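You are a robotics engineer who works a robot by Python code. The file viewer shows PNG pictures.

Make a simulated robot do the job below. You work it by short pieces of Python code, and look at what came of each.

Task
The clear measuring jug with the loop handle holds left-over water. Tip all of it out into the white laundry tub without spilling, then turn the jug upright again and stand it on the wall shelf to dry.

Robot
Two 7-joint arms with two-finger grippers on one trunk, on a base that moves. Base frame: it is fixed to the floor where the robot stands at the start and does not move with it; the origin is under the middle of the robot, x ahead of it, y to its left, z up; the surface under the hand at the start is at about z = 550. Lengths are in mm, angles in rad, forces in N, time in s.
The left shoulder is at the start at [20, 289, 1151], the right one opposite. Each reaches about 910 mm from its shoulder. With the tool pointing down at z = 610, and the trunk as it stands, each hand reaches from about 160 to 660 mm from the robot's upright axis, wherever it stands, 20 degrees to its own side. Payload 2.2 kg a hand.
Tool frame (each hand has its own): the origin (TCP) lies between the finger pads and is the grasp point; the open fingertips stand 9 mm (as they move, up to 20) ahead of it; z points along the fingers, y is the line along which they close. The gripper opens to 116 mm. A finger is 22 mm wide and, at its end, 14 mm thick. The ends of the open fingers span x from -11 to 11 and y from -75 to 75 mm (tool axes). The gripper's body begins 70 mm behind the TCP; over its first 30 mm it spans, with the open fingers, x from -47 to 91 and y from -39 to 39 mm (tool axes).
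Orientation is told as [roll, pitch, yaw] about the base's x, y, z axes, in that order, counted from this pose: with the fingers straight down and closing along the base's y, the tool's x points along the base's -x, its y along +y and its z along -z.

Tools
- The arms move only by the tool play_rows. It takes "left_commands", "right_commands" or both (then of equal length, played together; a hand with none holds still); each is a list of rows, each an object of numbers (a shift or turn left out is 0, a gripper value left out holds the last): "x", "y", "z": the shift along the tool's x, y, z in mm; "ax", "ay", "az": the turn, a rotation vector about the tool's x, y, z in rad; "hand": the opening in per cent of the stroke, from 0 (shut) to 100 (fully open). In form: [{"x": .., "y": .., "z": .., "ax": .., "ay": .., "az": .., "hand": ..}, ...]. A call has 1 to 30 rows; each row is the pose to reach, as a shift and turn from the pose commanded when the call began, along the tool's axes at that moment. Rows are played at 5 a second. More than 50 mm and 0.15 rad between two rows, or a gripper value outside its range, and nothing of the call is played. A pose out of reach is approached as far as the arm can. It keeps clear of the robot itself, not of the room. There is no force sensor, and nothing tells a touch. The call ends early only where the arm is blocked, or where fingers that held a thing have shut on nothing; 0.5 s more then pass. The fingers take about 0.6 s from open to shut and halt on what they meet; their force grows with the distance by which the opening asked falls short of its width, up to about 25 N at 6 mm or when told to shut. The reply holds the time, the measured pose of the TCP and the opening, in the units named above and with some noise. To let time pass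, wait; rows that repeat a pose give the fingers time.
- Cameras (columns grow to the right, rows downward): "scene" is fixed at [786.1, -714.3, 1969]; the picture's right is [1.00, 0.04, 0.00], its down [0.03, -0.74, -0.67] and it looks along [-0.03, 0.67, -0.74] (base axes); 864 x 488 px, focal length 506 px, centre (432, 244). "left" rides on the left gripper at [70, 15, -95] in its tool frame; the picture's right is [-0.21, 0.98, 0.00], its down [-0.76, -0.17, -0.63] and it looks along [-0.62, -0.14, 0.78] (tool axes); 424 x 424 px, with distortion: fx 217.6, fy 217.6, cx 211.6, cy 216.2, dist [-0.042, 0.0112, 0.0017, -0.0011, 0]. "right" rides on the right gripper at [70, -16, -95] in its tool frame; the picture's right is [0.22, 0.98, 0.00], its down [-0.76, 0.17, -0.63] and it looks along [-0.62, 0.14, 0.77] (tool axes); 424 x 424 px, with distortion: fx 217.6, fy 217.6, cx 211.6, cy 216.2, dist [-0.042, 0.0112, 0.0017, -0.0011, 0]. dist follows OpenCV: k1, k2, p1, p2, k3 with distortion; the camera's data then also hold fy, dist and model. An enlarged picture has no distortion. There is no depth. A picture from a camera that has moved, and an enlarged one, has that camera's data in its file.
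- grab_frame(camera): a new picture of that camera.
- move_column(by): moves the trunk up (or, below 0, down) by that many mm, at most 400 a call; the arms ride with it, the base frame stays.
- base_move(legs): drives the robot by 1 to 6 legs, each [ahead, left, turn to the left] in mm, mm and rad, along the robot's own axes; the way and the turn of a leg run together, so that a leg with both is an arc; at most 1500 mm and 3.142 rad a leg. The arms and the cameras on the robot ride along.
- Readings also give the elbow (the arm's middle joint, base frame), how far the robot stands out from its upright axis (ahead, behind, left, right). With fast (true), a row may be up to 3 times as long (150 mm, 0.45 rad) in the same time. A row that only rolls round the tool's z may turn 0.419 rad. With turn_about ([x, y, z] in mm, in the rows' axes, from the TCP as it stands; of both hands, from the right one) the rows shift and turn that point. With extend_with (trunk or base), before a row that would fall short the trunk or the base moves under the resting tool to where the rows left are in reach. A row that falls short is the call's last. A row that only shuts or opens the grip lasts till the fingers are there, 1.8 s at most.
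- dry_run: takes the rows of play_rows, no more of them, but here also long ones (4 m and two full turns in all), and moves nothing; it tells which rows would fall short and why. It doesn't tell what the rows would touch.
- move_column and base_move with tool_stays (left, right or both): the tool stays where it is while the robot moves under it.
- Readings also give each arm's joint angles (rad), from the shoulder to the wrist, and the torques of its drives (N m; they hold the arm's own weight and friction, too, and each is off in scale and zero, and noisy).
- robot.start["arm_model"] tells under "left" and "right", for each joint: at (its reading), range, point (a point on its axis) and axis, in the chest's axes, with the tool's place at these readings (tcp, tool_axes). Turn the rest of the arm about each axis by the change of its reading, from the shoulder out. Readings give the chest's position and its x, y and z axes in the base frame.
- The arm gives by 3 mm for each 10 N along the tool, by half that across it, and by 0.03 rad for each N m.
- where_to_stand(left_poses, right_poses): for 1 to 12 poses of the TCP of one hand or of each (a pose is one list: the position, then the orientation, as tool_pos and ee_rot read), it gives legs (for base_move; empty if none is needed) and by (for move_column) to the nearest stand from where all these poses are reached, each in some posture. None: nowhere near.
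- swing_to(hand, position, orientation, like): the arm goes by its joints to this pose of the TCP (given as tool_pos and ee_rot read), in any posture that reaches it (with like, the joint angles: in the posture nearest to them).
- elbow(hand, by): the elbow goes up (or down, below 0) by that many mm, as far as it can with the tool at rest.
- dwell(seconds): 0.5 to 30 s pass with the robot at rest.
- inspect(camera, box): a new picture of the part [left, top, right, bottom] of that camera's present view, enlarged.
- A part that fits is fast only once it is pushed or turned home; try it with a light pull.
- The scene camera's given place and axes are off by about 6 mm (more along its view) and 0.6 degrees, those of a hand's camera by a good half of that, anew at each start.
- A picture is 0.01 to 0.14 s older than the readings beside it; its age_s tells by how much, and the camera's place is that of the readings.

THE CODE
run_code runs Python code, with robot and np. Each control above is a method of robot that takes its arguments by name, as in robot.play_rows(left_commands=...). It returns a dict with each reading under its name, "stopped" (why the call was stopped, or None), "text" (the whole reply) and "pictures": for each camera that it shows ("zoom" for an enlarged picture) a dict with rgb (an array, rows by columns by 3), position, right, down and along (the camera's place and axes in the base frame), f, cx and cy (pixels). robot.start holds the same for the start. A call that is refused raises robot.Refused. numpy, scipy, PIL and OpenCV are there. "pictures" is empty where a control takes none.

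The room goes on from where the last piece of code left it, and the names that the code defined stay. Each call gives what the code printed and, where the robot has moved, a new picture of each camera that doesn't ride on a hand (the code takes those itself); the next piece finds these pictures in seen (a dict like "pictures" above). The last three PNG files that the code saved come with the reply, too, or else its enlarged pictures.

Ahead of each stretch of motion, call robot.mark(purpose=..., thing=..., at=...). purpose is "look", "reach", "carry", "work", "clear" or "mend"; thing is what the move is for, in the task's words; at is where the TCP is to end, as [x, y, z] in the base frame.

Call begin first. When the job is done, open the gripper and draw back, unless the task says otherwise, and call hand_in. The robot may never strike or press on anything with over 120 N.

Request:
begin()

```text
The code runs in /workdir/runs/start0.
time: 0.0
left_tool_pos: [454.5, 134.4, 998.6]
left_ee_rot: [0.0, 0.001, 0.0]
left_width: 114.3
left_joint angles: [2.578, -0.056, 0.393, 1.894, -0.248, -0.716, 0.552]
left_joint torques: [17.55, 3.62, 0.46, -4.21, -0.05, 0.23, -0.1]
left_elbow: [236.3, 254.1, 1442.2]
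right_tool_pos: [389.4, -269.2, 997.7]
right_ee_rot: [-0.001, -0.001, -0.001]
right_width: 114.5
right_joint angles: [2.756, 0.112, 0.127, 2.213, -0.283, -0.571, 0.316]
right_joint torques: [14.47, -0.65, 0.72, -3.68, 0.06, -0.45, -0.26]
right_elbow: [182.7, -327.7, 1472.9]
trunk travel left (down, up): [-294.0, 196.0]
robot x, y, heading: [-1.8, 1.1, 0.002]
stands out: [513.0, 275.0, 348.0, 383.0]
chest position: [4.5, -0.7, 1149.9]
chest axes: [[1.0, 0.0, -0.0035], [0.0, 1.0, 0.0008], [0.0035, -0.0008, 1.0]]
at 0 s; pictures: scene
```

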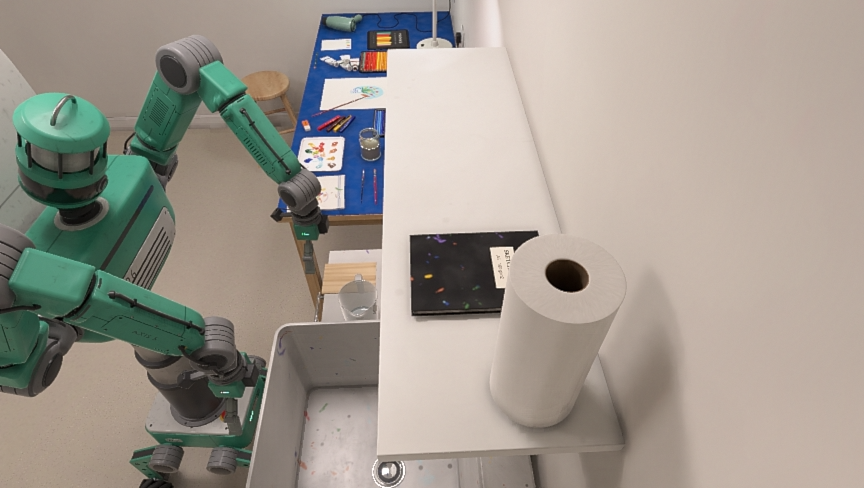

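```python
from PIL import Image
import json
print({k:(v if k not in('pictures','text') else None) for k,v in robot.start.items()})
def save(p,name,scale=1):
    im=Image.fromarray(p['rgb'])
    if scale!=1: im=im.resize((int(im.width*scale),int(im.height*scale)),Image.LANCZOS)
    im.save(name)
L0=robot.grab_frame(camera='left')['pictures']['left']
R0=robot.grab_frame(camera='right')['pictures']['right']
Z0=robot.inspect(camera='scene',box=[300,230,420,350])['pictures']['zoom']
save(L0,'L0.png',2);save(R0,'R0.png',2);save(Z0,'Z0.png')
for p in (L0,R0,Z0): print({k:v for k,v in p.items() if k!='rgb'}, p['rgb'].shape)
```

```text
{'stopped': None, 'text': None, 'time': 0.0, 'left_tool_pos': [454.5, 134.4, 998.6], 'left_ee_rot': [0.0, 0.001, 0.0], 'left_width': 114.3, 'left_joint angles': [2.578, -0.056, 0.393, 1.894, -0.248, -0.716, 0.552], 'left_joint torques': [17.55, 3.62, 0.46, -4.21, -0.05, 0.23, -0.1], 'left_elbow': [236.3, 254.1, 1442.2], 'right_tool_pos': [389.4, -269.2, 997.7], 'right_ee_rot': [-0.001, -0.001, -0.001], 'right_width': 114.5, 'right_joint angles': [2.756, 0.112, 0.127, 2.213, -0.283, -0.571, 0.316], 'right_joint torques': [14.47, -0.65, 0.72, -3.68, 0.06, -0.45, -0.26], 'right_elbow': [182.7, -327.7, 1472.9], 'trunk travel left (down, up)': [-294.0, 196.0], 'robot x, y, heading': [-1.8, 1.1, 0.002], 'stands out': [513.0, 275.0, 348.0, 383.0], 'chest position': [4.5, -0.7, 1149.9], 'chest axes': [[1.0, 0.0, -0.0035], [0.0, 1.0, 0.0008], [0.0035, -0.0008, 1.0]], 'pictures': None, 'arm_model': {'left': {'at': [2.5782, -0.05637, 0.39235, 1.89351, -0.24819, -0.71593, 0.55222], 'range': [[-1.15192, 2.96706], [-0.40143, 2.56563], [-2.56563, 2.56563], [0.03491, 2.51327], [-2.86234, 2.86234], [-2.00713, 2.00713], [-3.00197, 3.00197]], 'point': [[15.9, 216.5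, 0.9], [15.9, 289.5, 0.9], [73.8, 283.4, 93.2], [233.1, 257.3, 292.9], [317.0, 214.8, 232.2], [445.8, 136.0, 60.7], [446.1, 135.9, 5.7]], 'axis': [[0.0, -1.0, 0.0008], [-0.8473, 0.0004, 0.5311], [-0.5303, 0.0556, -0.846], [0.3516, 0.9224, -0.1598], [-0.5635, 0.3448, 0.7507], [-0.5245, -0.8514, -0.0026], [-0.0062, 0.0008, 1.0]], 'slides': [False, False, False, False, False, False, False], 'tcp': [447.1, 135.8, -146.9], 'tool_axes': [[-1.0, 0.0, -0.0062], [0.0, 1.0, -0.0008], [0.0062, -0.0008, -1.0]]}, 'right': {'at': [2.75535, 0.111, 0.12811, 2.21238, -0.28292, -0.57142, 0.31678], 'range': [[-1.15192, 2.96706], [-0.40143, 2.56563], [-2.56563, 2.56563], [0.03491, 2.51327], [-2.86234, 2.86234], [-2.00713, 2.00713], [-3.00197, 3.00197]], 'point': [[15.9, -214.7, 1.3], [15.9, -287.7, 1.3], [56.5, -299.7, 102.0], [179.9, -323.8, 325.8], [262.4, -306.1, 252.1], [381.0, -267.9, 60.6], [381.4, -268.0, 5.6]], 'axis': [[0.0, -1.0, 0.0008], [0.9277, -0.0003, -0.3734], [0.3711, -0.11, 0.9221], [-0.0775, 0.9858, 0.1488], [0.5192, 0.1673, -0.8381], [0.312, -0.9501, 0.0036], [0.0065, -0.0016, -1.0]], 'slides': [False, False, False, False, False, False, False], 'tcp': [382.4, -268.3, -147.0], 'tool_axes': [[-1.0, -0.0006, -0.0065], [-0.0006, 1.0, -0.0016], [0.0065, -0.0016, -1.0]]}}}
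{'position': array([ 383.1,  148.8, 1093.7]), 'right': array([2.148e-01, 9.766e-01, 9.000e-04]), 'down': array([ 0.7567, -0.167 ,  0.6321]), 'along': array([ 0.6175, -0.1351, -0.7749]), 'f': 217.6, 'cx': 211.6, 'cy': 216.2, 'fy': 217.6, 'dist': array([-0.042 ,  0.0112,  0.0017, -0.0011,  0.    ]), 'model': 'radial', 'age_s': 0.044} (424, 424, 3)
{'position': array([ 320.4, -285.2, 1092.7]), 'right': array([-2.169e-01,  9.762e-01,  1.000e-04]), 'down': array([0.7563, 0.168 , 0.6323]), 'along': array([ 0.6172,  0.1371, -0.7747]), 'f': 217.6, 'cx': 211.6, 'cy': 216.2, 'fy': 217.6, 'dist': array([-0.042 ,  0.0112,  0.0017, -0.0011,  0.    ]), 'model': 'radial', 'age_s': 0.037} (424, 424, 3)
{'position': array([ 786.1, -714.3, 1969. ]), 'right': array([0.9993, 0.0373, 0.    ]), 'down': array([ 0.0277, -0.7414, -0.6705]), 'along': array([-0.025 ,  0.67  , -0.7419]), 'f': 2057.7, 'cx': 724.8, 'cy': 56.9, 'age_s': 0.044} (488, 864, 3)
at 0 s; pictures: L0.png, R0.png, Z0.png
```

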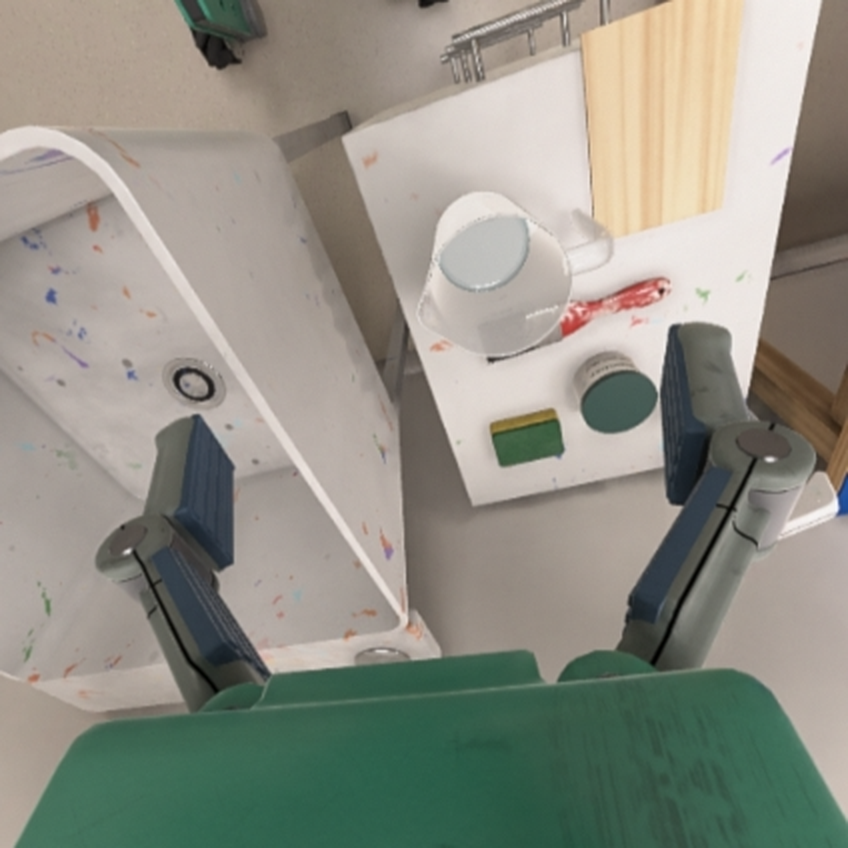

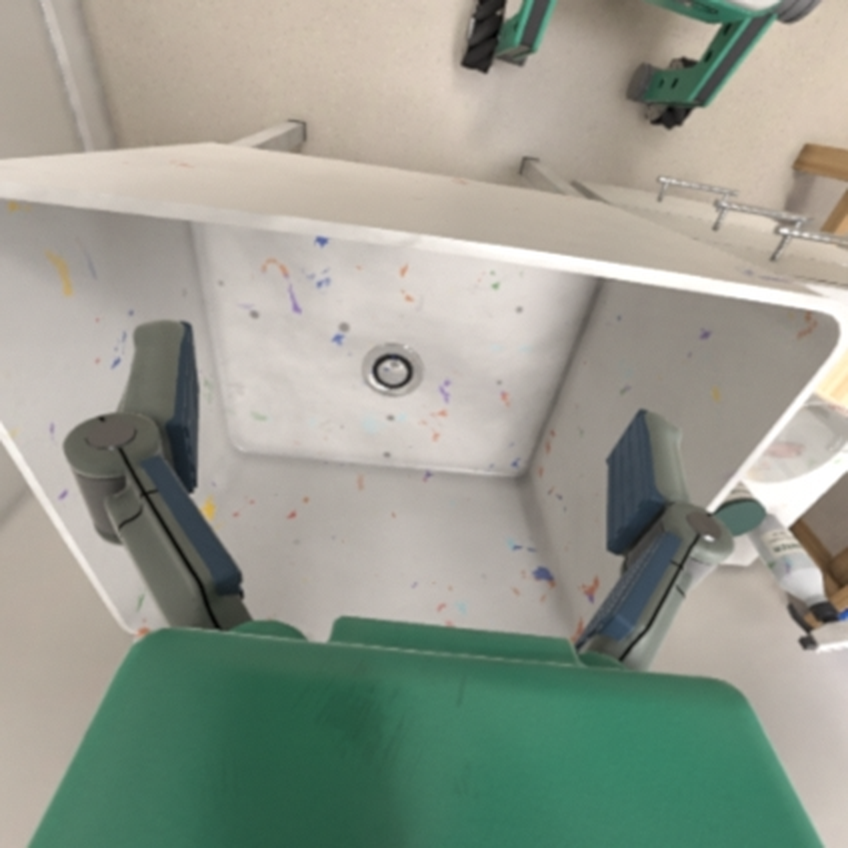

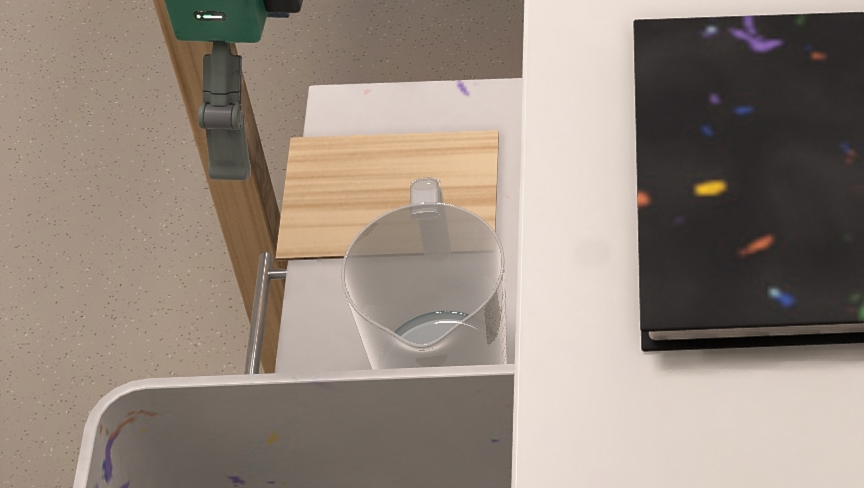

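```python
ZL=robot.inspect(camera='left',box=[195,80,325,190])['pictures']['zoom']
ZR=robot.inspect(camera='right',box=[334,170,424,330])['pictures']['zoom']
S0=robot.grab_frame(camera='scene')['pictures']['scene']
save(ZL,'ZL.png',2);save(ZR,'ZR.png',2);save(S0,'S0.png',2)
for p in (ZL,ZR,S0): print({k:v for k,v in p.items() if k!='rgb'}, p['rgb'].shape)
```

```text
{'position': array([ 383.1,  148.8, 1093.7]), 'right': array([2.148e-01, 9.766e-01, 9.000e-04]), 'down': array([ 0.7567, -0.167 ,  0.6321]), 'along': array([ 0.6175, -0.1351, -0.7749]), 'f': 691.0, 'cx': 53.3, 'cy': 476.2, 'age_s': 0.044} (424, 424, 3)
{'position': array([ 320.4, -285.2, 1092.7]), 'right': array([-2.169e-01,  9.762e-01,  1.000e-04]), 'down': array([0.7563, 0.168 , 0.6323]), 'along': array([ 0.6172,  0.1371, -0.7747]), 'f': 556.3, 'cx': -157.9, 'cy': 123.3, 'age_s': 0.037} (424, 424, 3)
{'position': array([ 786.1, -714.3, 1969. ]), 'right': array([0.9993, 0.0373, 0.    ]), 'down': array([ 0.0277, -0.7414, -0.6705]), 'along': array([-0.025 ,  0.67  , -0.7419]), 'f': 506.0, 'cx': 432.0, 'cy': 244.0, 'age_s': 0.044} (488, 864, 3)
at 0 s; pictures: ZL.png, ZR.png, S0.png
```

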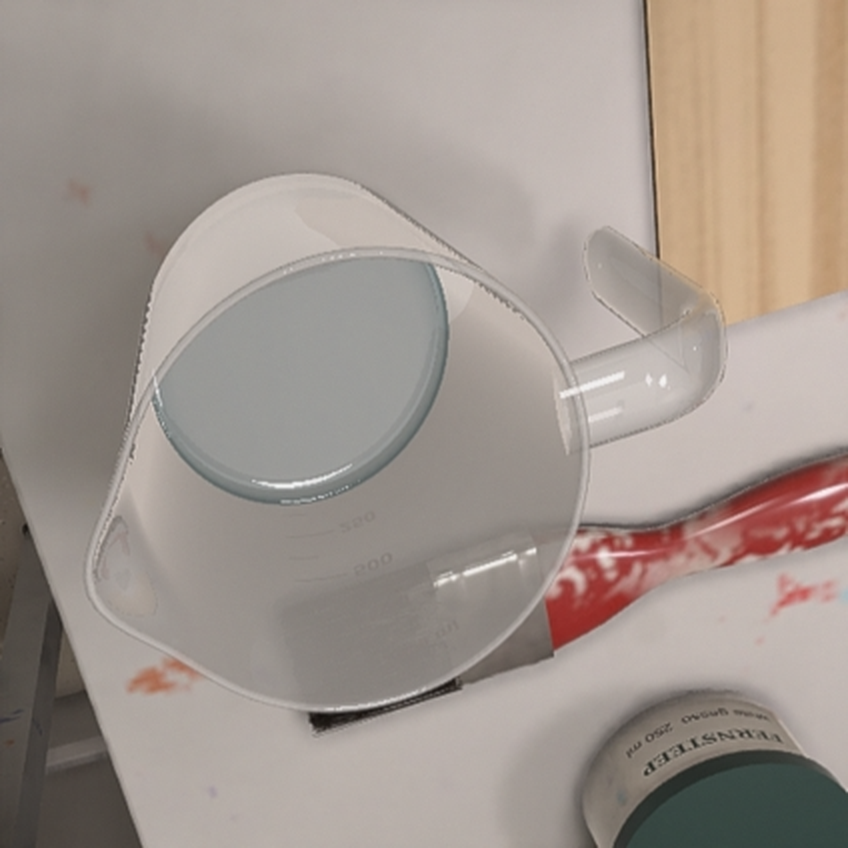

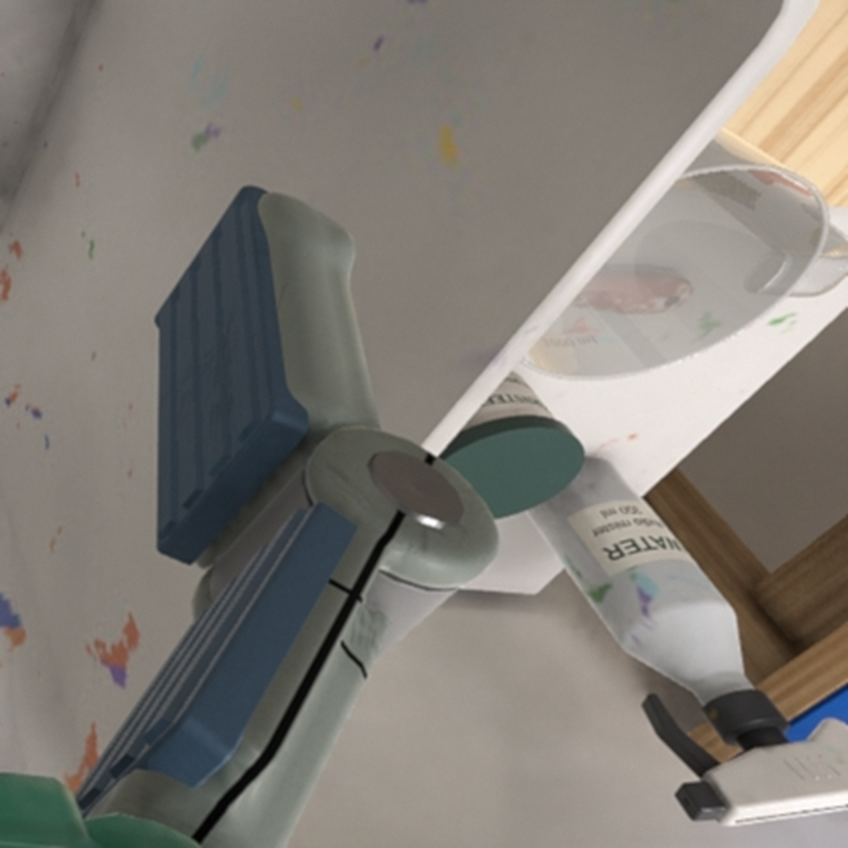

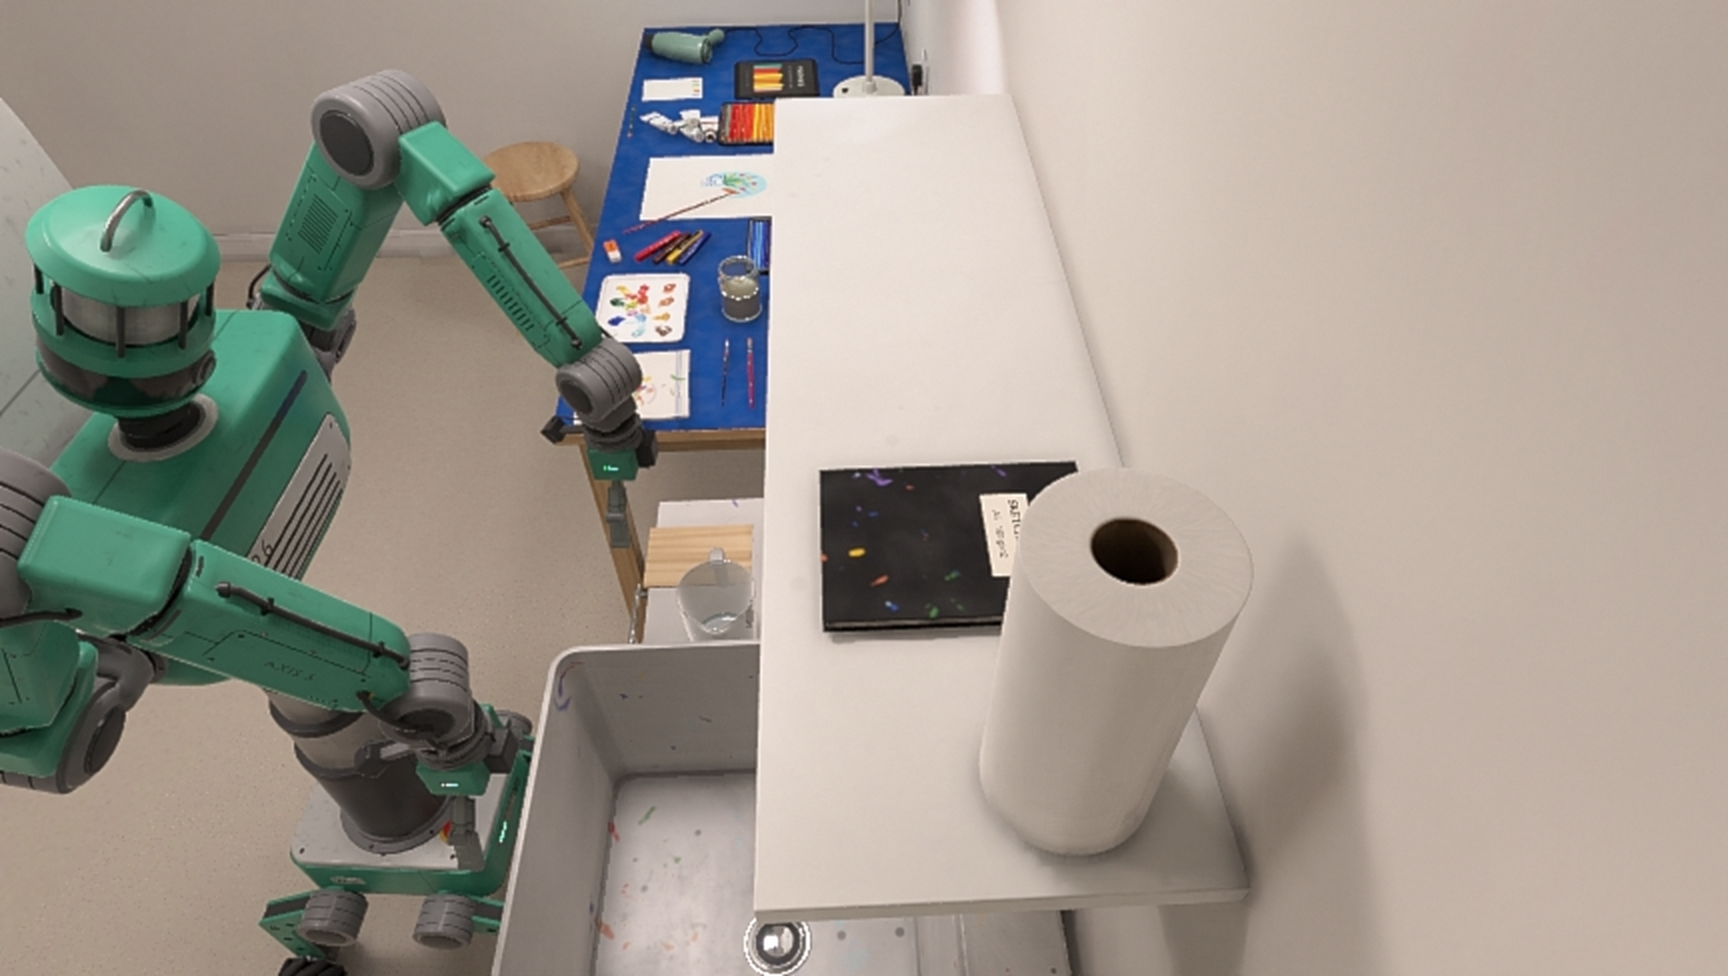

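```python
import cv2
from scipy.spatial.transform import Rotation as Rot
from scipy.optimize import least_squares
np.set_printoptions(precision=2,suppress=True,linewidth=150)
def ray(p,u,v):
    if 'dist' in p and p['dist'] is not None:
        K=np.array([[p['f'],0,p['cx']],[0,p.get('fy',p['f']),p['cy']],[0,0,1.]])
        x,y=cv2.undistortPoints(np.array([[[u,v]]],float),K,np.array(p['dist'],float))[0,0]
    else:
        x=(u-p['cx'])/p['f'];y=(v-p['cy'])/p['f']
    d=np.array(p['along'])+x*np.array(p['right'])+y*np.array(p['down'])
    return np.array(p['position'],float),d/np.linalg.norm(d)
def proj(p,P):
    P=np.atleast_2d(P)-np.array(p['position'])
    c=np.stack([P@np.array(p['right']),P@np.array(p['down']),P@np.array(p['along'])],1)
    if 'dist' in p and p['dist'] is not None:
        K=np.array([[p['f'],0,p['cx']],[0,p.get('fy',p['f']),p['cy']],[0,0,1.]])
        return cv2.projectPoints(c,np.zeros(3),np.zeros(3),K,np.array(p['dist'],float))[0][:,0]
    return np.stack([p['cx']+p['f']*c[:,0]/c[:,2],p['cy']+p['f']*c[:,1]/c[:,2]],1)
def onz(p,u,v,z):
    o,d=ray(p,u,v);return o+d*(z-o[2])/d[2]
def onx(p,u,v,x):
    o,d=ray(p,u,v);return o+d*(x-o[0])/d[0]
def ony(p,u,v,y):
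    o,d=ray(p,u,v);return o+d*(y-o[1])/d[1]
def tri(*obs):
    A=np.zeros((3,3));b=np.zeros(3);rs=[]
    for p,u,v in obs:
        o,d=ray(p,u,v);M=np.eye(3)-np.outer(d,d);A+=M;b+=M@o;rs.append((o,M))
    X=np.linalg.solve(A,b)
    return X,[round(float(np.linalg.norm(M@(X-o))),1) for o,M in rs]
print('spout',tri((Z0,423,349),(ZL,88/2,592/2)))
print('handle root',tri((Z0,426,204),(ZL,585/2,402/2)))
print('handle outer top',tri((Z0,425,181),(ZL,715/2,350/2)))
print('drain',tri((S0,777/2,942/2),(L0,194/2,383/2),(R0,392/2,370/2)))
print('board corner near',tri((Z0,277,258),(L0,582/2,35/2)))
print('board corner far',tri((Z0,498,131),(L0,722/2,207/2)))
print('tub corner',tri((Z0,105,392),(L0,70/2,132/2),(R0,848/2,315/2)))
for n,(u,v) in dict(c1=(343,137),c2=(473,505),c3=(820,0),c4=(748,410)).items():
    print(n,onz(L0,u/2,v/2,550))
print(onz(Z0,309,86,550),onz(Z0,276,372,550))
```

```text
spout (array([540.21, 108.7 , 738.22]), [0.8, 0.8])
handle root (array([522.01, 244.81, 729.65]), [0.5, 0.5])
handle outer top (array([517.47, 277.6 , 720.16]), [2.3, 2.3])
drain (array([ 650.94, -258.9 ,  548.07]), [1.0, 0.9, 0.9])
board corner near (array([376.11, 293.73, 588.19]), [0.0, 0.0])
board corner far (array([545.85, 436.84, 593.05]), [2.5, 2.5])
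tub corner (array([364.97, -12.68, 855.01]), [2.3, 2.5, 2.7])
c1 [406.42  58.13 550.  ]
c2 [1007.42  107.34  550.  ]
c3 [395.69 518.02 550.  ]
c4 [881.66 566.1  550.  ]
[358.28 516.97 550.  ] [385.03 206.97 550.  ]
at 0 s; pictures: none, as the robot has not moved
```

```python
Z1=robot.inspect(camera='scene',box=[325,265,395,330])['pictures']['zoom']
Z2=robot.inspect(camera='scene',box=[370,210,650,470])['pictures']['zoom']
Z3=robot.inspect(camera='scene',box=[310,0,560,140])['pictures']['zoom']
save(Z1,'Z1.png',2);save(Z2,'Z2.png',2);save(Z3,'Z3.png',2)
for p in (Z1,Z2,Z3): print({k:v for k,v in p.items() if k in('f','cx','cy')}, p['rgb'].shape)
```

```text
{'f': 3798.9, 'cx': 972.6, 'cy': -157.7} (488, 864, 3)
{'f': 949.7, 'cx': 285.6, 'cy': 63.8} (488, 864, 3)
{'f': 1748.7, 'cx': 421.6, 'cy': 843.3} (488, 864, 3)
at 0 s; pictures: Z1.png, Z2.png, Z3.png
```

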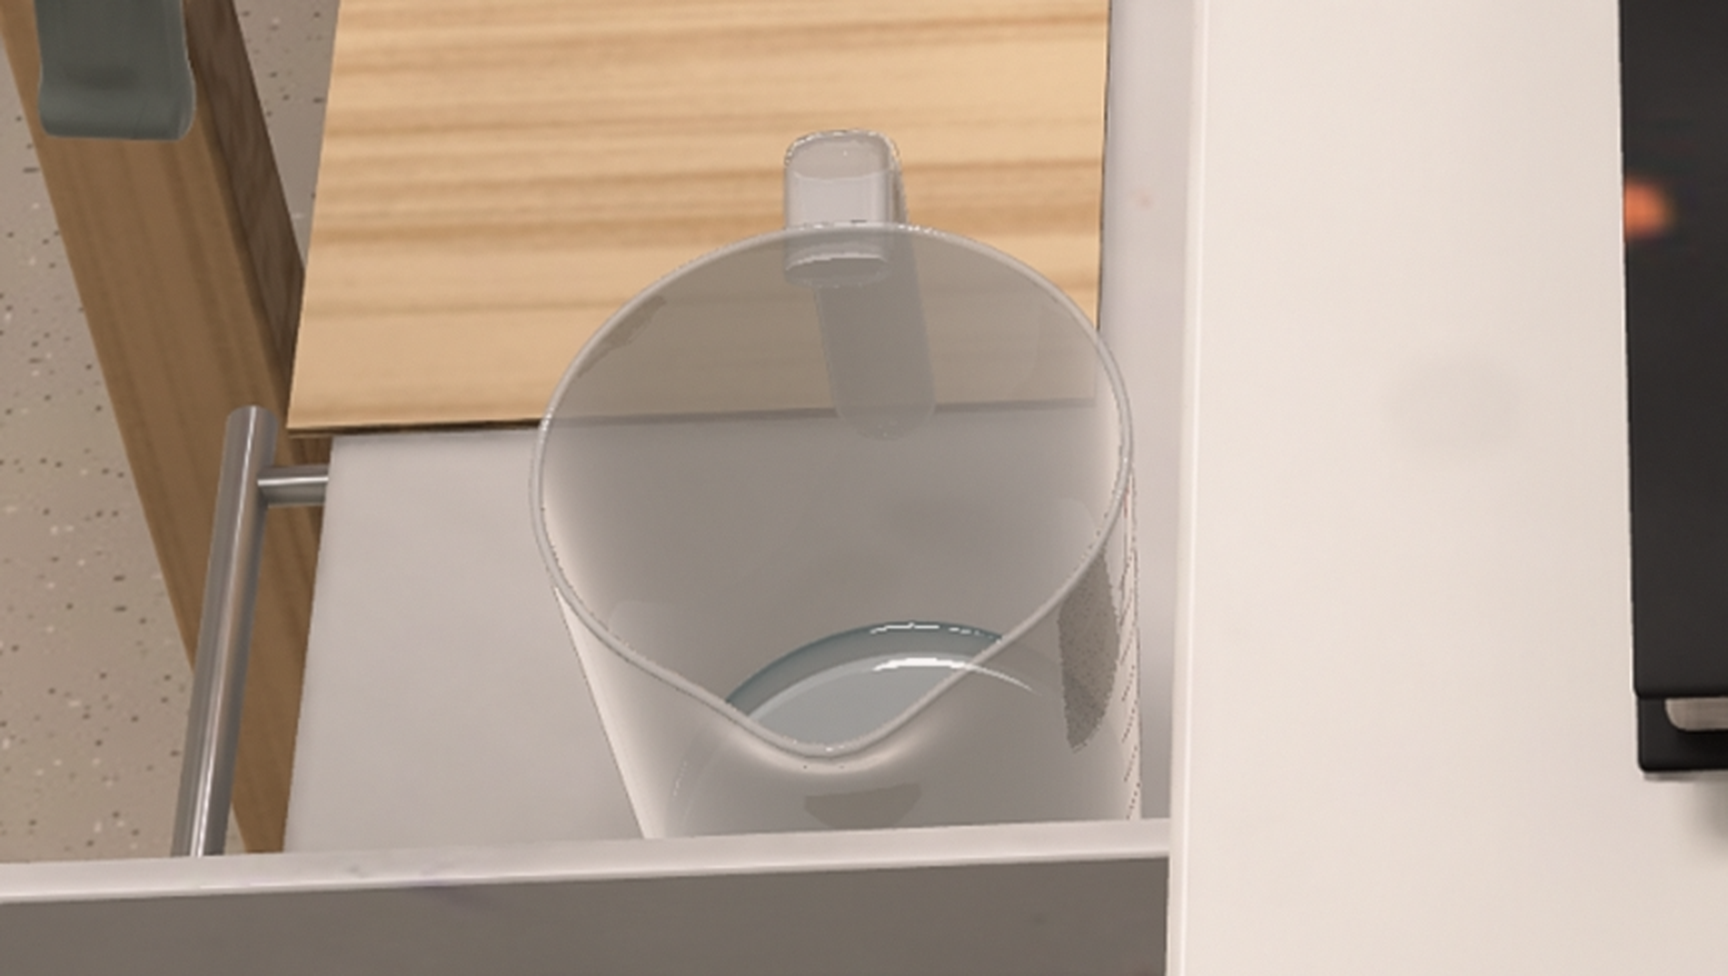

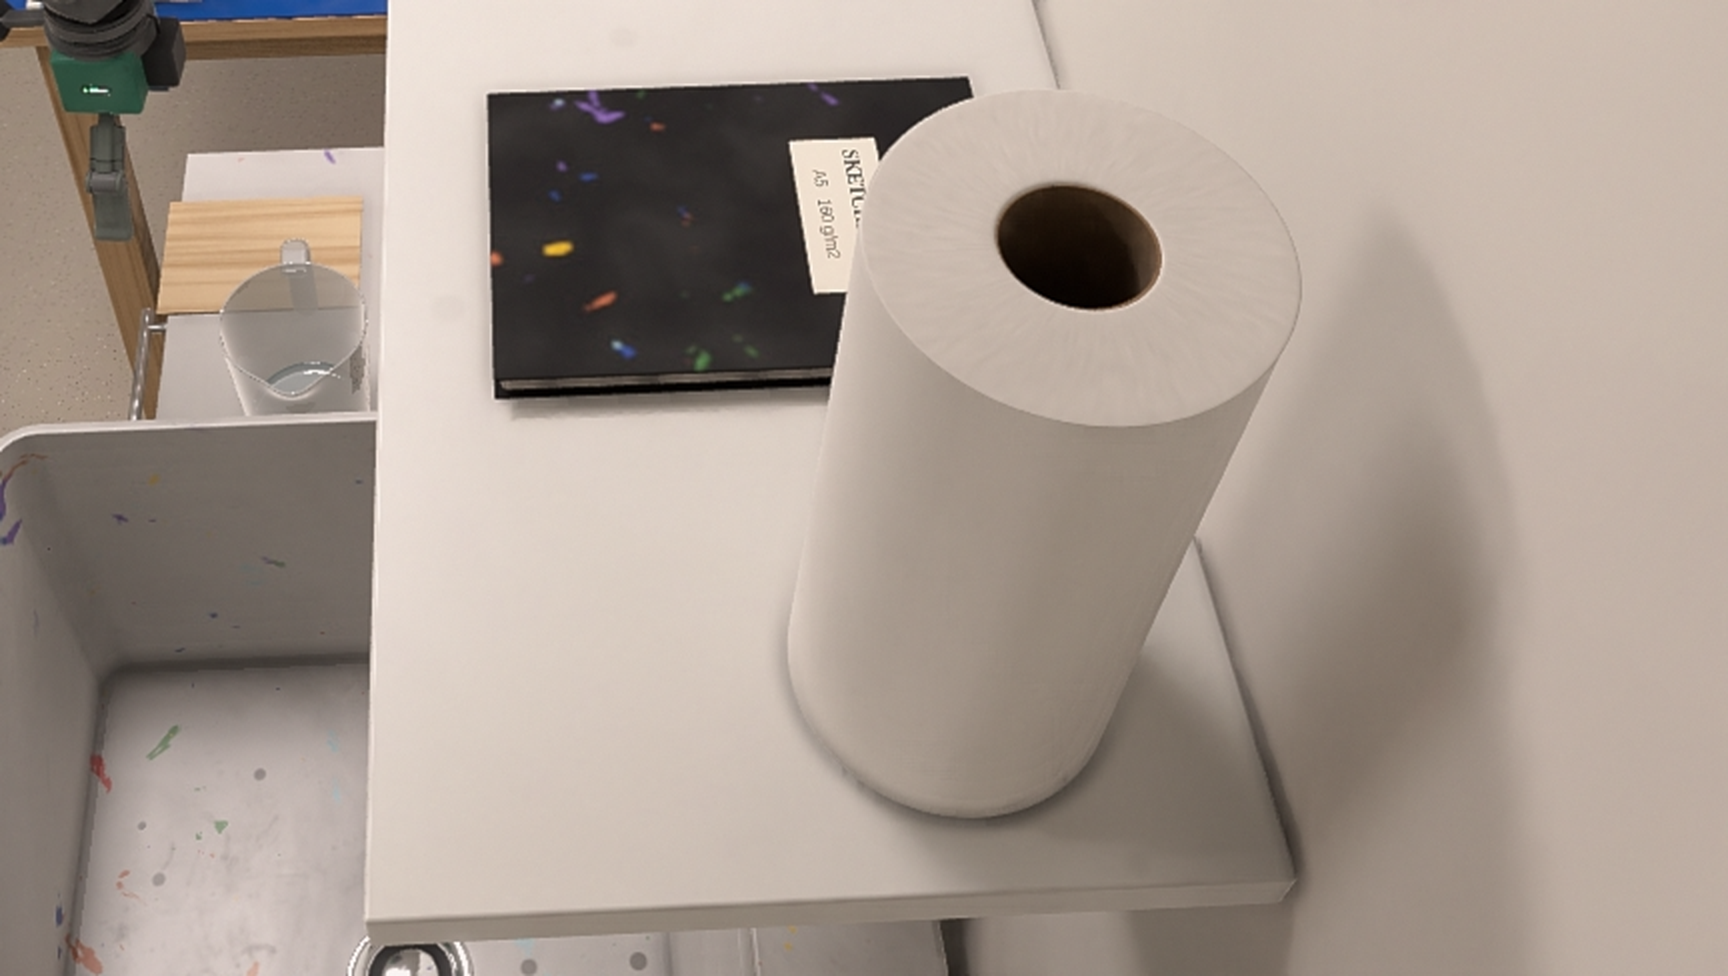

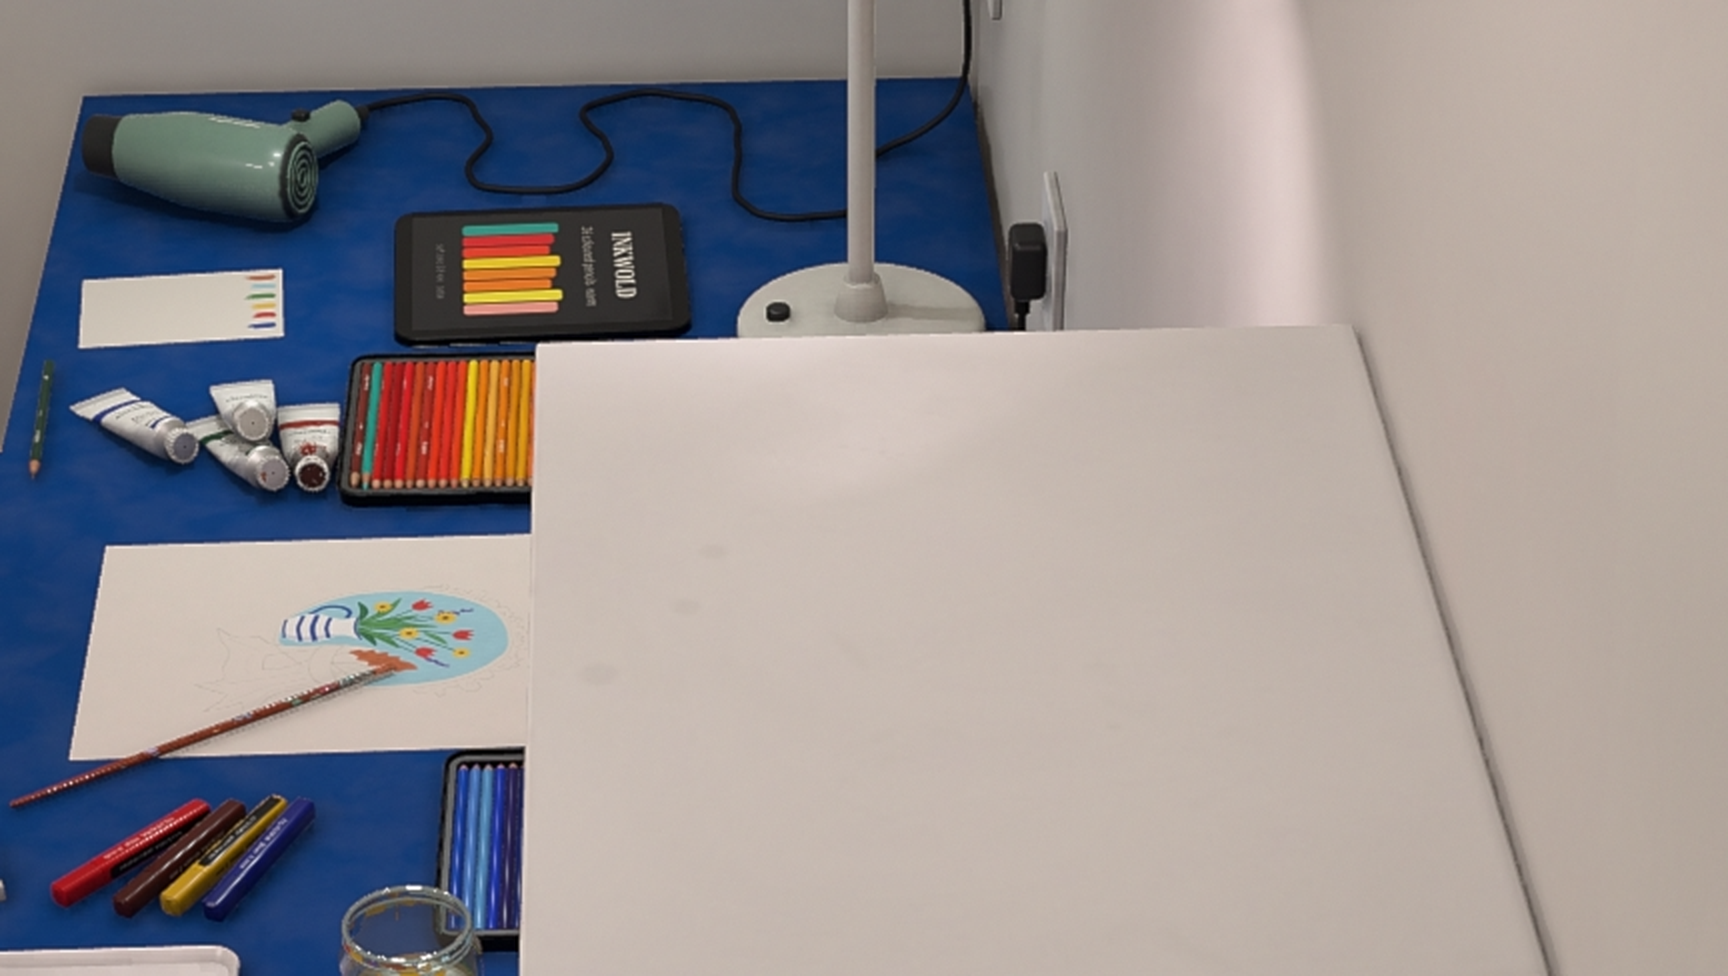

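```python
for z in (1200,1250,1300,1350,1400):
    a=onz(Z2,487/2,95/2,z+15);b=onz(Z2,968/2,77/2,z+15);c=onz(Z2,494/2,378/2,z+15)
    print(z,'book',np.linalg.norm(a-b).round(),np.linalg.norm(a-c).round(),a,'shelf',onz(Z2,366/2,918/2,z),onz(Z2,1294/2,878/2,z),onz(Z3,537/2,344/2,z),onz(Z3,1352/2,324/2,z))
for n,(u,v) in dict(c1=(343,137),c2=(473,505),c3=(820,0),c4=(748,410),c5=(660,468)).items():
    print(n,onz(L0,u/2,v/2,585))
# tub rim
for z in (850,860):
  print('tub',z)
  for u,v in [(0,160),(0,197),(400,235),(400,250),(800,305),(838,335),(712,505),(0,430),(125,625)]: print('R',onz(R0,u/2,v/2,z))
  for u,v in [(125,185),(112,185),(405,615),(300,460),(0,675),(150,665),(0,135)]: print('L',onz(L0,u/2,v/2,z))
  for u,v in [(0,865),(1165,818),(0,902),(1165,855)]: print('S',onz(Z1,u/2,v/2,z))
# rim fit
rimL=[(250,283),(300,258),(370,247),(440,255),(500,283),(550,330),(580,390),(591,460),(582,530),(550,600),(500,655),(440,695),(370,712),(300,708)]
rimS=[(531,480),(545,410),(590,338),(660,280),(750,235),(850,222),(950,233),(1040,280),(1100,345),(1132,440),(1120,520)]
rimR=[(700,170),(760,165),(810,185),(829,220),(812,272),(760,318),(700,354),(620,378),(560,376)]
def res(q):
    cx,cy,z,r=q;out=[]
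    for p,pts in((ZL,rimL),(Z1,rimS),(ZR,rimR)):
        for u,v in pts:
            P=onz(p,u/2,v/2,z);out.append(np.hypot(P[0]-cx,P[1]-cy)-r)
    return out
s=least_squares(res,[530,185,733,60]);print(s.x,np.array(s.fun))
```

```text
1200 book 264.0 185.0 [ 714.07  -11.21 1215.  ] shelf [ 694.63 -445.05 1200.  ] [1065.82 -415.43 1200.  ] [ 590.68  795.67 1200.  ] [ 961.42  828.4  1200.  ]
1250 book 246.0 173.0 [ 718.85  -57.84 1265.  ] shelf [ 700.58 -462.56 1250.  ] [1047.63 -434.86 1250.  ] [ 603.39  697.49 1250.  ] [ 950.02  728.09 1250.  ]
1300 book 229.0 161.0 [ 723.62 -104.46 1315.  ] shelf [ 706.53 -480.06 1300.  ] [1029.45 -454.3  1300.  ] [ 616.09  599.31 1300.  ] [ 938.62  627.79 1300.  ]
1350 book 211.0 149.0 [ 728.4  -151.09 1365.  ] shelf [ 712.47 -497.57 1350.  ] [1011.26 -473.73 1350.  ] [ 628.8   501.13 1350.  ] [ 927.22  527.48 1350.  ]
1400 book 194.0 136.0 [ 733.18 -197.71 1415.  ] shelf [ 718.42 -515.08 1400.  ] [ 993.07 -493.16 1400.  ] [ 641.5   402.96 1400.  ] [ 915.82  427.18 1400.  ]
c1 [404.92  63.97 585.  ]
c2 [967.23 110.01 585.  ]
c3 [394.88 494.26 585.  ]
c4 [849.56 539.24 585.  ]
c5 [945.27 423.32 585.  ]
tub 850
R [ 390.36 -480.79  850.  ]
R [ 408.29 -487.03  850.  ]
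R [ 384.71 -283.43  850.  ]
R [ 392.32 -282.    850.  ]
R [368.92 -44.24 850.  ]
R [379.92  -5.59 850.  ]
R [537.9   15.13 850.  ]
R [ 578.35 -546.83  850.  ]
R [ 870.22 -517.79  850.  ]
L [387.94  -5.27 850.  ]
L [386.39 -11.71 850.  ]
L [827.72  30.69 850.  ]
L [583.54   8.63 850.  ]
L [ 876.06 -564.92  850.  ]
L [ 887.23 -332.34  850.  ]
L [355.48 -50.21 850.  ]
S [420.35   6.86 850.  ]
S [621.98  24.11 850.  ]
S [421.94  -0.67 850.  ]
S [622.79  16.48 850.  ]
tub 860
R [ 387.47 -472.73  860.  ]
R [ 404.67 -478.72  860.  ]
R [ 382.06 -283.51  860.  ]
R [ 389.36 -282.13  860.  ]
R [366.92 -54.17 860.  ]
R [377.47 -17.11 860.  ]
R [528.93   2.75 860.  ]
R [ 567.72 -536.05  860.  ]
R [ 847.56 -508.21  860.  ]
L [387.74   1.05 860.  ]
L [386.26  -5.12 860.  ]
L [809.48  35.54 860.  ]
L [575.31  14.38 860.  ]
L [ 855.83 -535.64  860.  ]
L [ 866.54 -312.6   860.  ]
L [356.62 -42.05 860.  ]
S [423.62   0.42 860.  ]
S [623.44  17.51 860.  ]
S [425.19  -7.05 860.  ]
S [624.25   9.95 860.  ]
[531.35 181.56 739.23  60.53] [ 0.61  1.17  0.83  0.86  0.76  0.88  0.86  1.29  2.33  3.38  3.63  4.11  2.3   0.13  0.57  0.38 -0.29 -1.26 -0.96 -2.34 -2.64 -3.88 -3.73 -2.08
 -0.7  -1.42 -0.77 -1.36 -0.38  1.11 -0.91 -0.14 -0.35 -2.03]
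at 0 s; pictures: none, as the robot has not moved
```

```python
ZH=robot.inspect(camera='left',box=[262,92,322,152])['pictures']['zoom']
ZH2=robot.inspect(camera='right',box=[364,185,424,245])['pictures']['zoom']
ZH3=robot.inspect(camera='scene',box=[260,160,350,280])['pictures']['zoom']
save(ZH,'ZH.png',2);save(ZH2,'ZH2.png',2);save(ZH3,'ZH3.png',2)
```

```text
at 0 s; pictures: ZH.png, ZH2.png, ZH3.png
```

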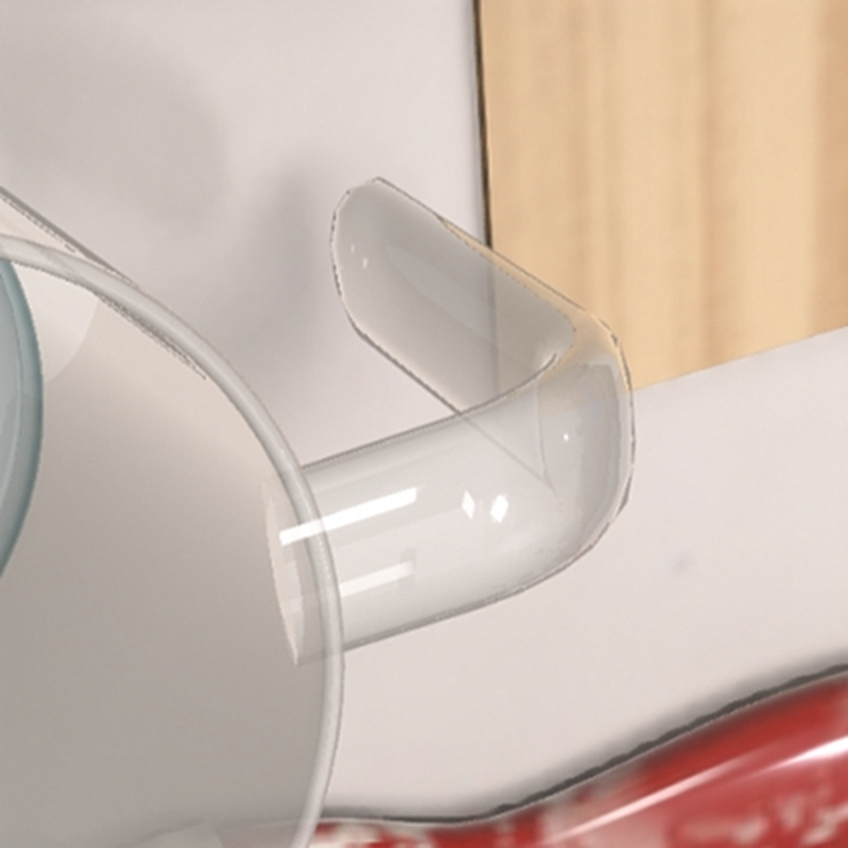

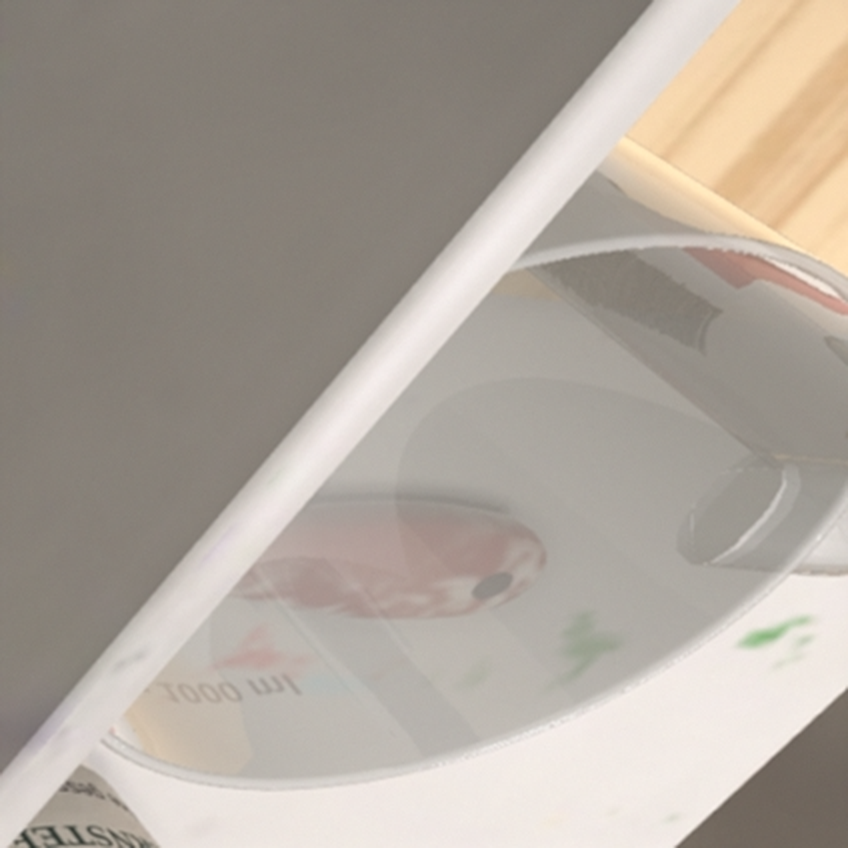

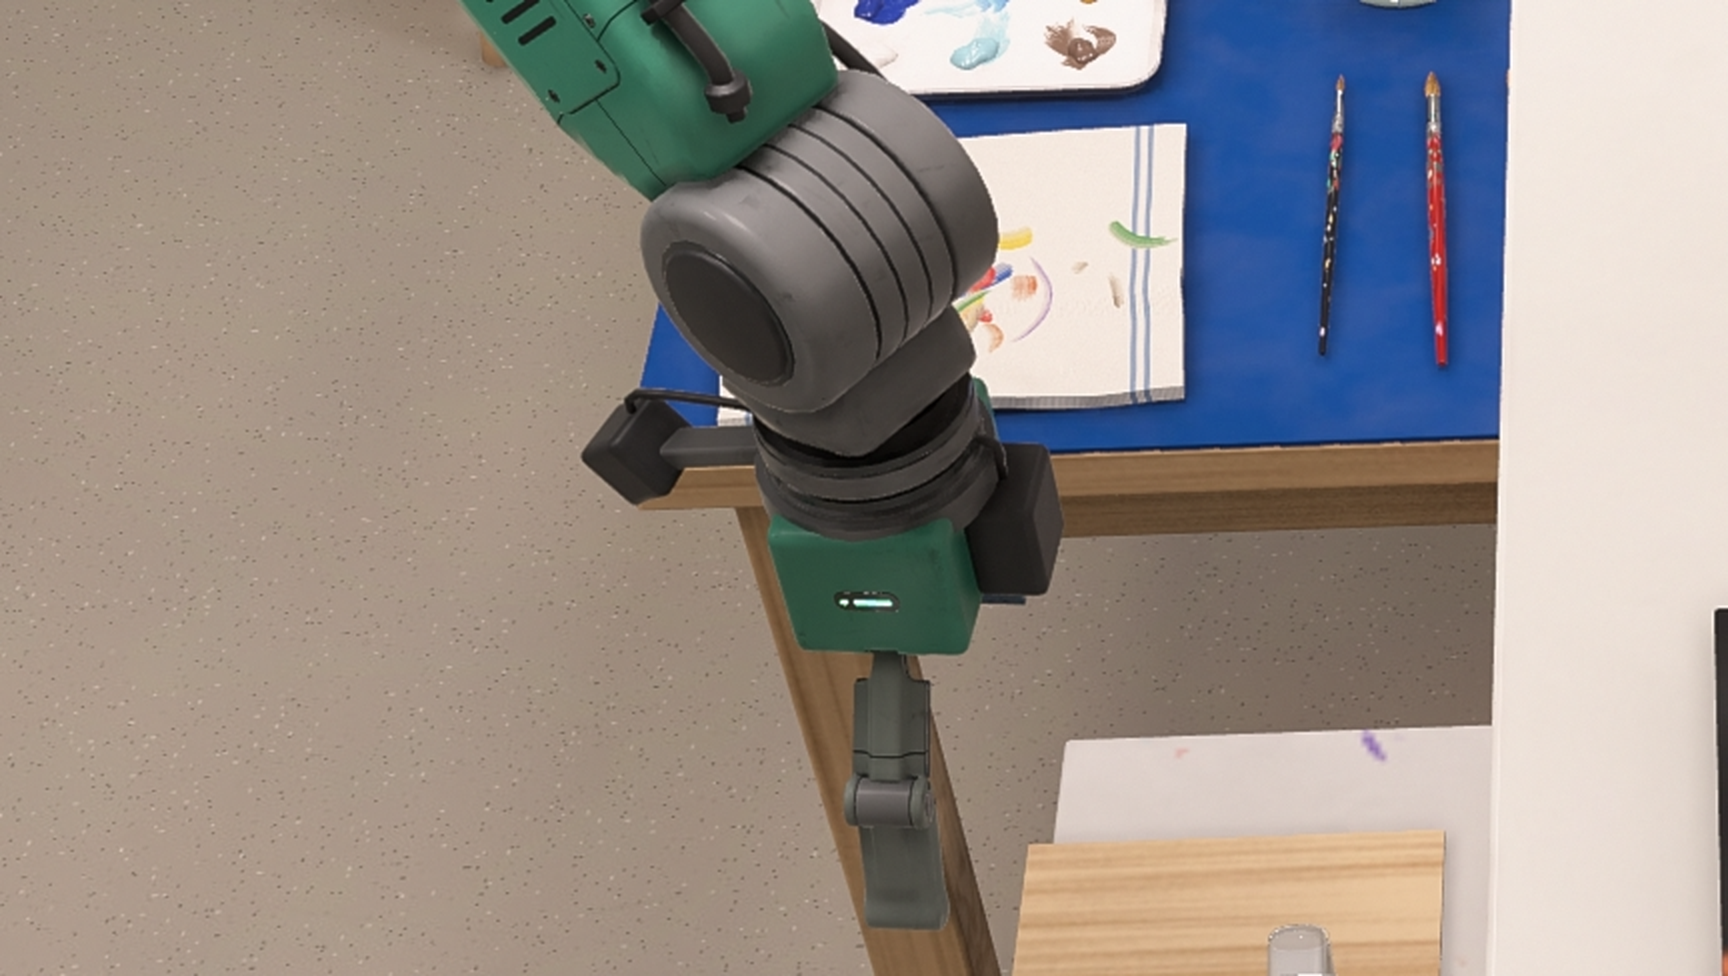

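```python
print('root centre',tri((Z1,838/2,265/2),(ZH,283/2,570/2),(ZH2,737/2,512/2)))
print('root centre S+L',tri((Z1,838/2,265/2),(ZH,283/2,570/2)))
print('root centre R+L',tri((ZH2,737/2,512/2),(ZH,283/2,570/2)))
print('bottom end',tri((Z1,885/2,415/2),(ZH,368/2,258/2)))
print('corner',tri((Z1,842/2,160/2),(ZH,585/2,440/2)))
print('spout',tri((Z1,830/2,757/2),(ZL,86/2,590/2)))
for u,v in [(300,468),(345,650),(460,412),(500,597)]: print(onz(ZH,u/2,v/2,725))
# base circle
base=[(150,295),(175,240),(215,200),(260,178),(310,173),(355,183)]
for z in (585,590,595):
    P=np.array([onz(ZL,u/2,v/2,z) for u,v in base]);print(z,np.hypot(P[:,0]-532,P[:,1]-182.5))
wat=[(432,265),(449,330),(440,390),(410,445),(360,487),(290,504),(230,490),(180,450),(153,405)]
def res(q):
    P=np.array([onz(ZL,u/2,v/2,q[0]) for u,v in wat]);return np.hypot(P[:,0]-532,P[:,1]-182.5)-q[1]
s=least_squares(res,[600,50]);print('water',s.x,s.fun)
AM=robot.start['arm_model']
def fk(q,side='left'):
    m=AM[side];R=np.eye(3);t=np.zeros(3);pts=[];axs=[]
    for i in range(7):
        p=np.array(m['point'][i]);a=np.array(m['axis'][i]);a/=np.linalg.norm(a)
        pts.append(R@p+t);axs.append(R@a)
        Ri=Rot.from_rotvec(a*(q[i]-m['at'][i])).as_matrix()
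        t=t+R@(p-Ri@p);R=R@Ri
    return R@np.array(m['tcp'])+t,R@np.array(m['tool_axes']).T,np.array(pts),np.array(axs)
R00=np.diag([-1.,1,-1])
def rpy2R(r): return Rot.from_euler('xyz',r).as_matrix()@R00
def R2rpy(R): return Rot.from_matrix(R@R00.T).as_euler('xyz')
print(fk(robot.start['left_joint angles']))
```

```text
root centre (array([522.96, 237.97, 728.15]), [1.1, 0.9, 0.6])
root centre S+L (array([522.74, 238.36, 727.27]), [0.9, 0.9])
root centre R+L (array([523.61, 238.96, 727.62]), [0.3, 0.3])
bottom end (array([517.78, 275.1 , 626.96]), [1.7, 1.7])
corner (array([518.06, 276.09, 716.28]), [2.3, 2.3])
spout (array([539.61, 108.82, 739.34]), [0.2, 0.2])
[512.47 241.76 725.  ]
[535.92 247.07 725.  ]
[510.04 260.38 725.  ]
[533.37 265.76 725.  ]
585 [51.41 51.66 51.43 51.1  50.49 50.42]
590 [51.89 52.47 52.4  52.08 51.33 51.  ]
595 [52.4  53.3  53.38 53.07 52.19 51.61]
water [610.27  49.75] [-0.48 -0.33 -0.14  0.27  0.56 -0.11 -0.62 -0.35  1.19]
(array([ 446.78,  135.59, -147.02]), array([[-1.  ,  0.  ,  0.01],
       [ 0.  ,  1.  , -0.  ],
       [-0.01, -0.  , -1.  ]]), array([[ 15.9 , 216.5 ,   0.9 ],
       [ 15.9 , 289.5 ,   0.9 ],
       [ 73.82, 283.44,  93.19],
       [233.16, 257.42, 292.87],
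       [317.  , 214.85, 232.13],
       [445.65, 135.91,  60.58],
       [445.9 , 135.78,   5.58]]), array([[ 0.  , -1.  ,  0.  ],
       [-0.85,  0.  ,  0.53],
       [-0.53,  0.06, -0.85],
       [ 0.35,  0.92, -0.16],
       [-0.56,  0.35,  0.75],
       [-0.52, -0.85, -0.  ],
       [-0.01,  0.  ,  1.  ]]))
at 0 s; pictures: none, as the robot has not moved
```

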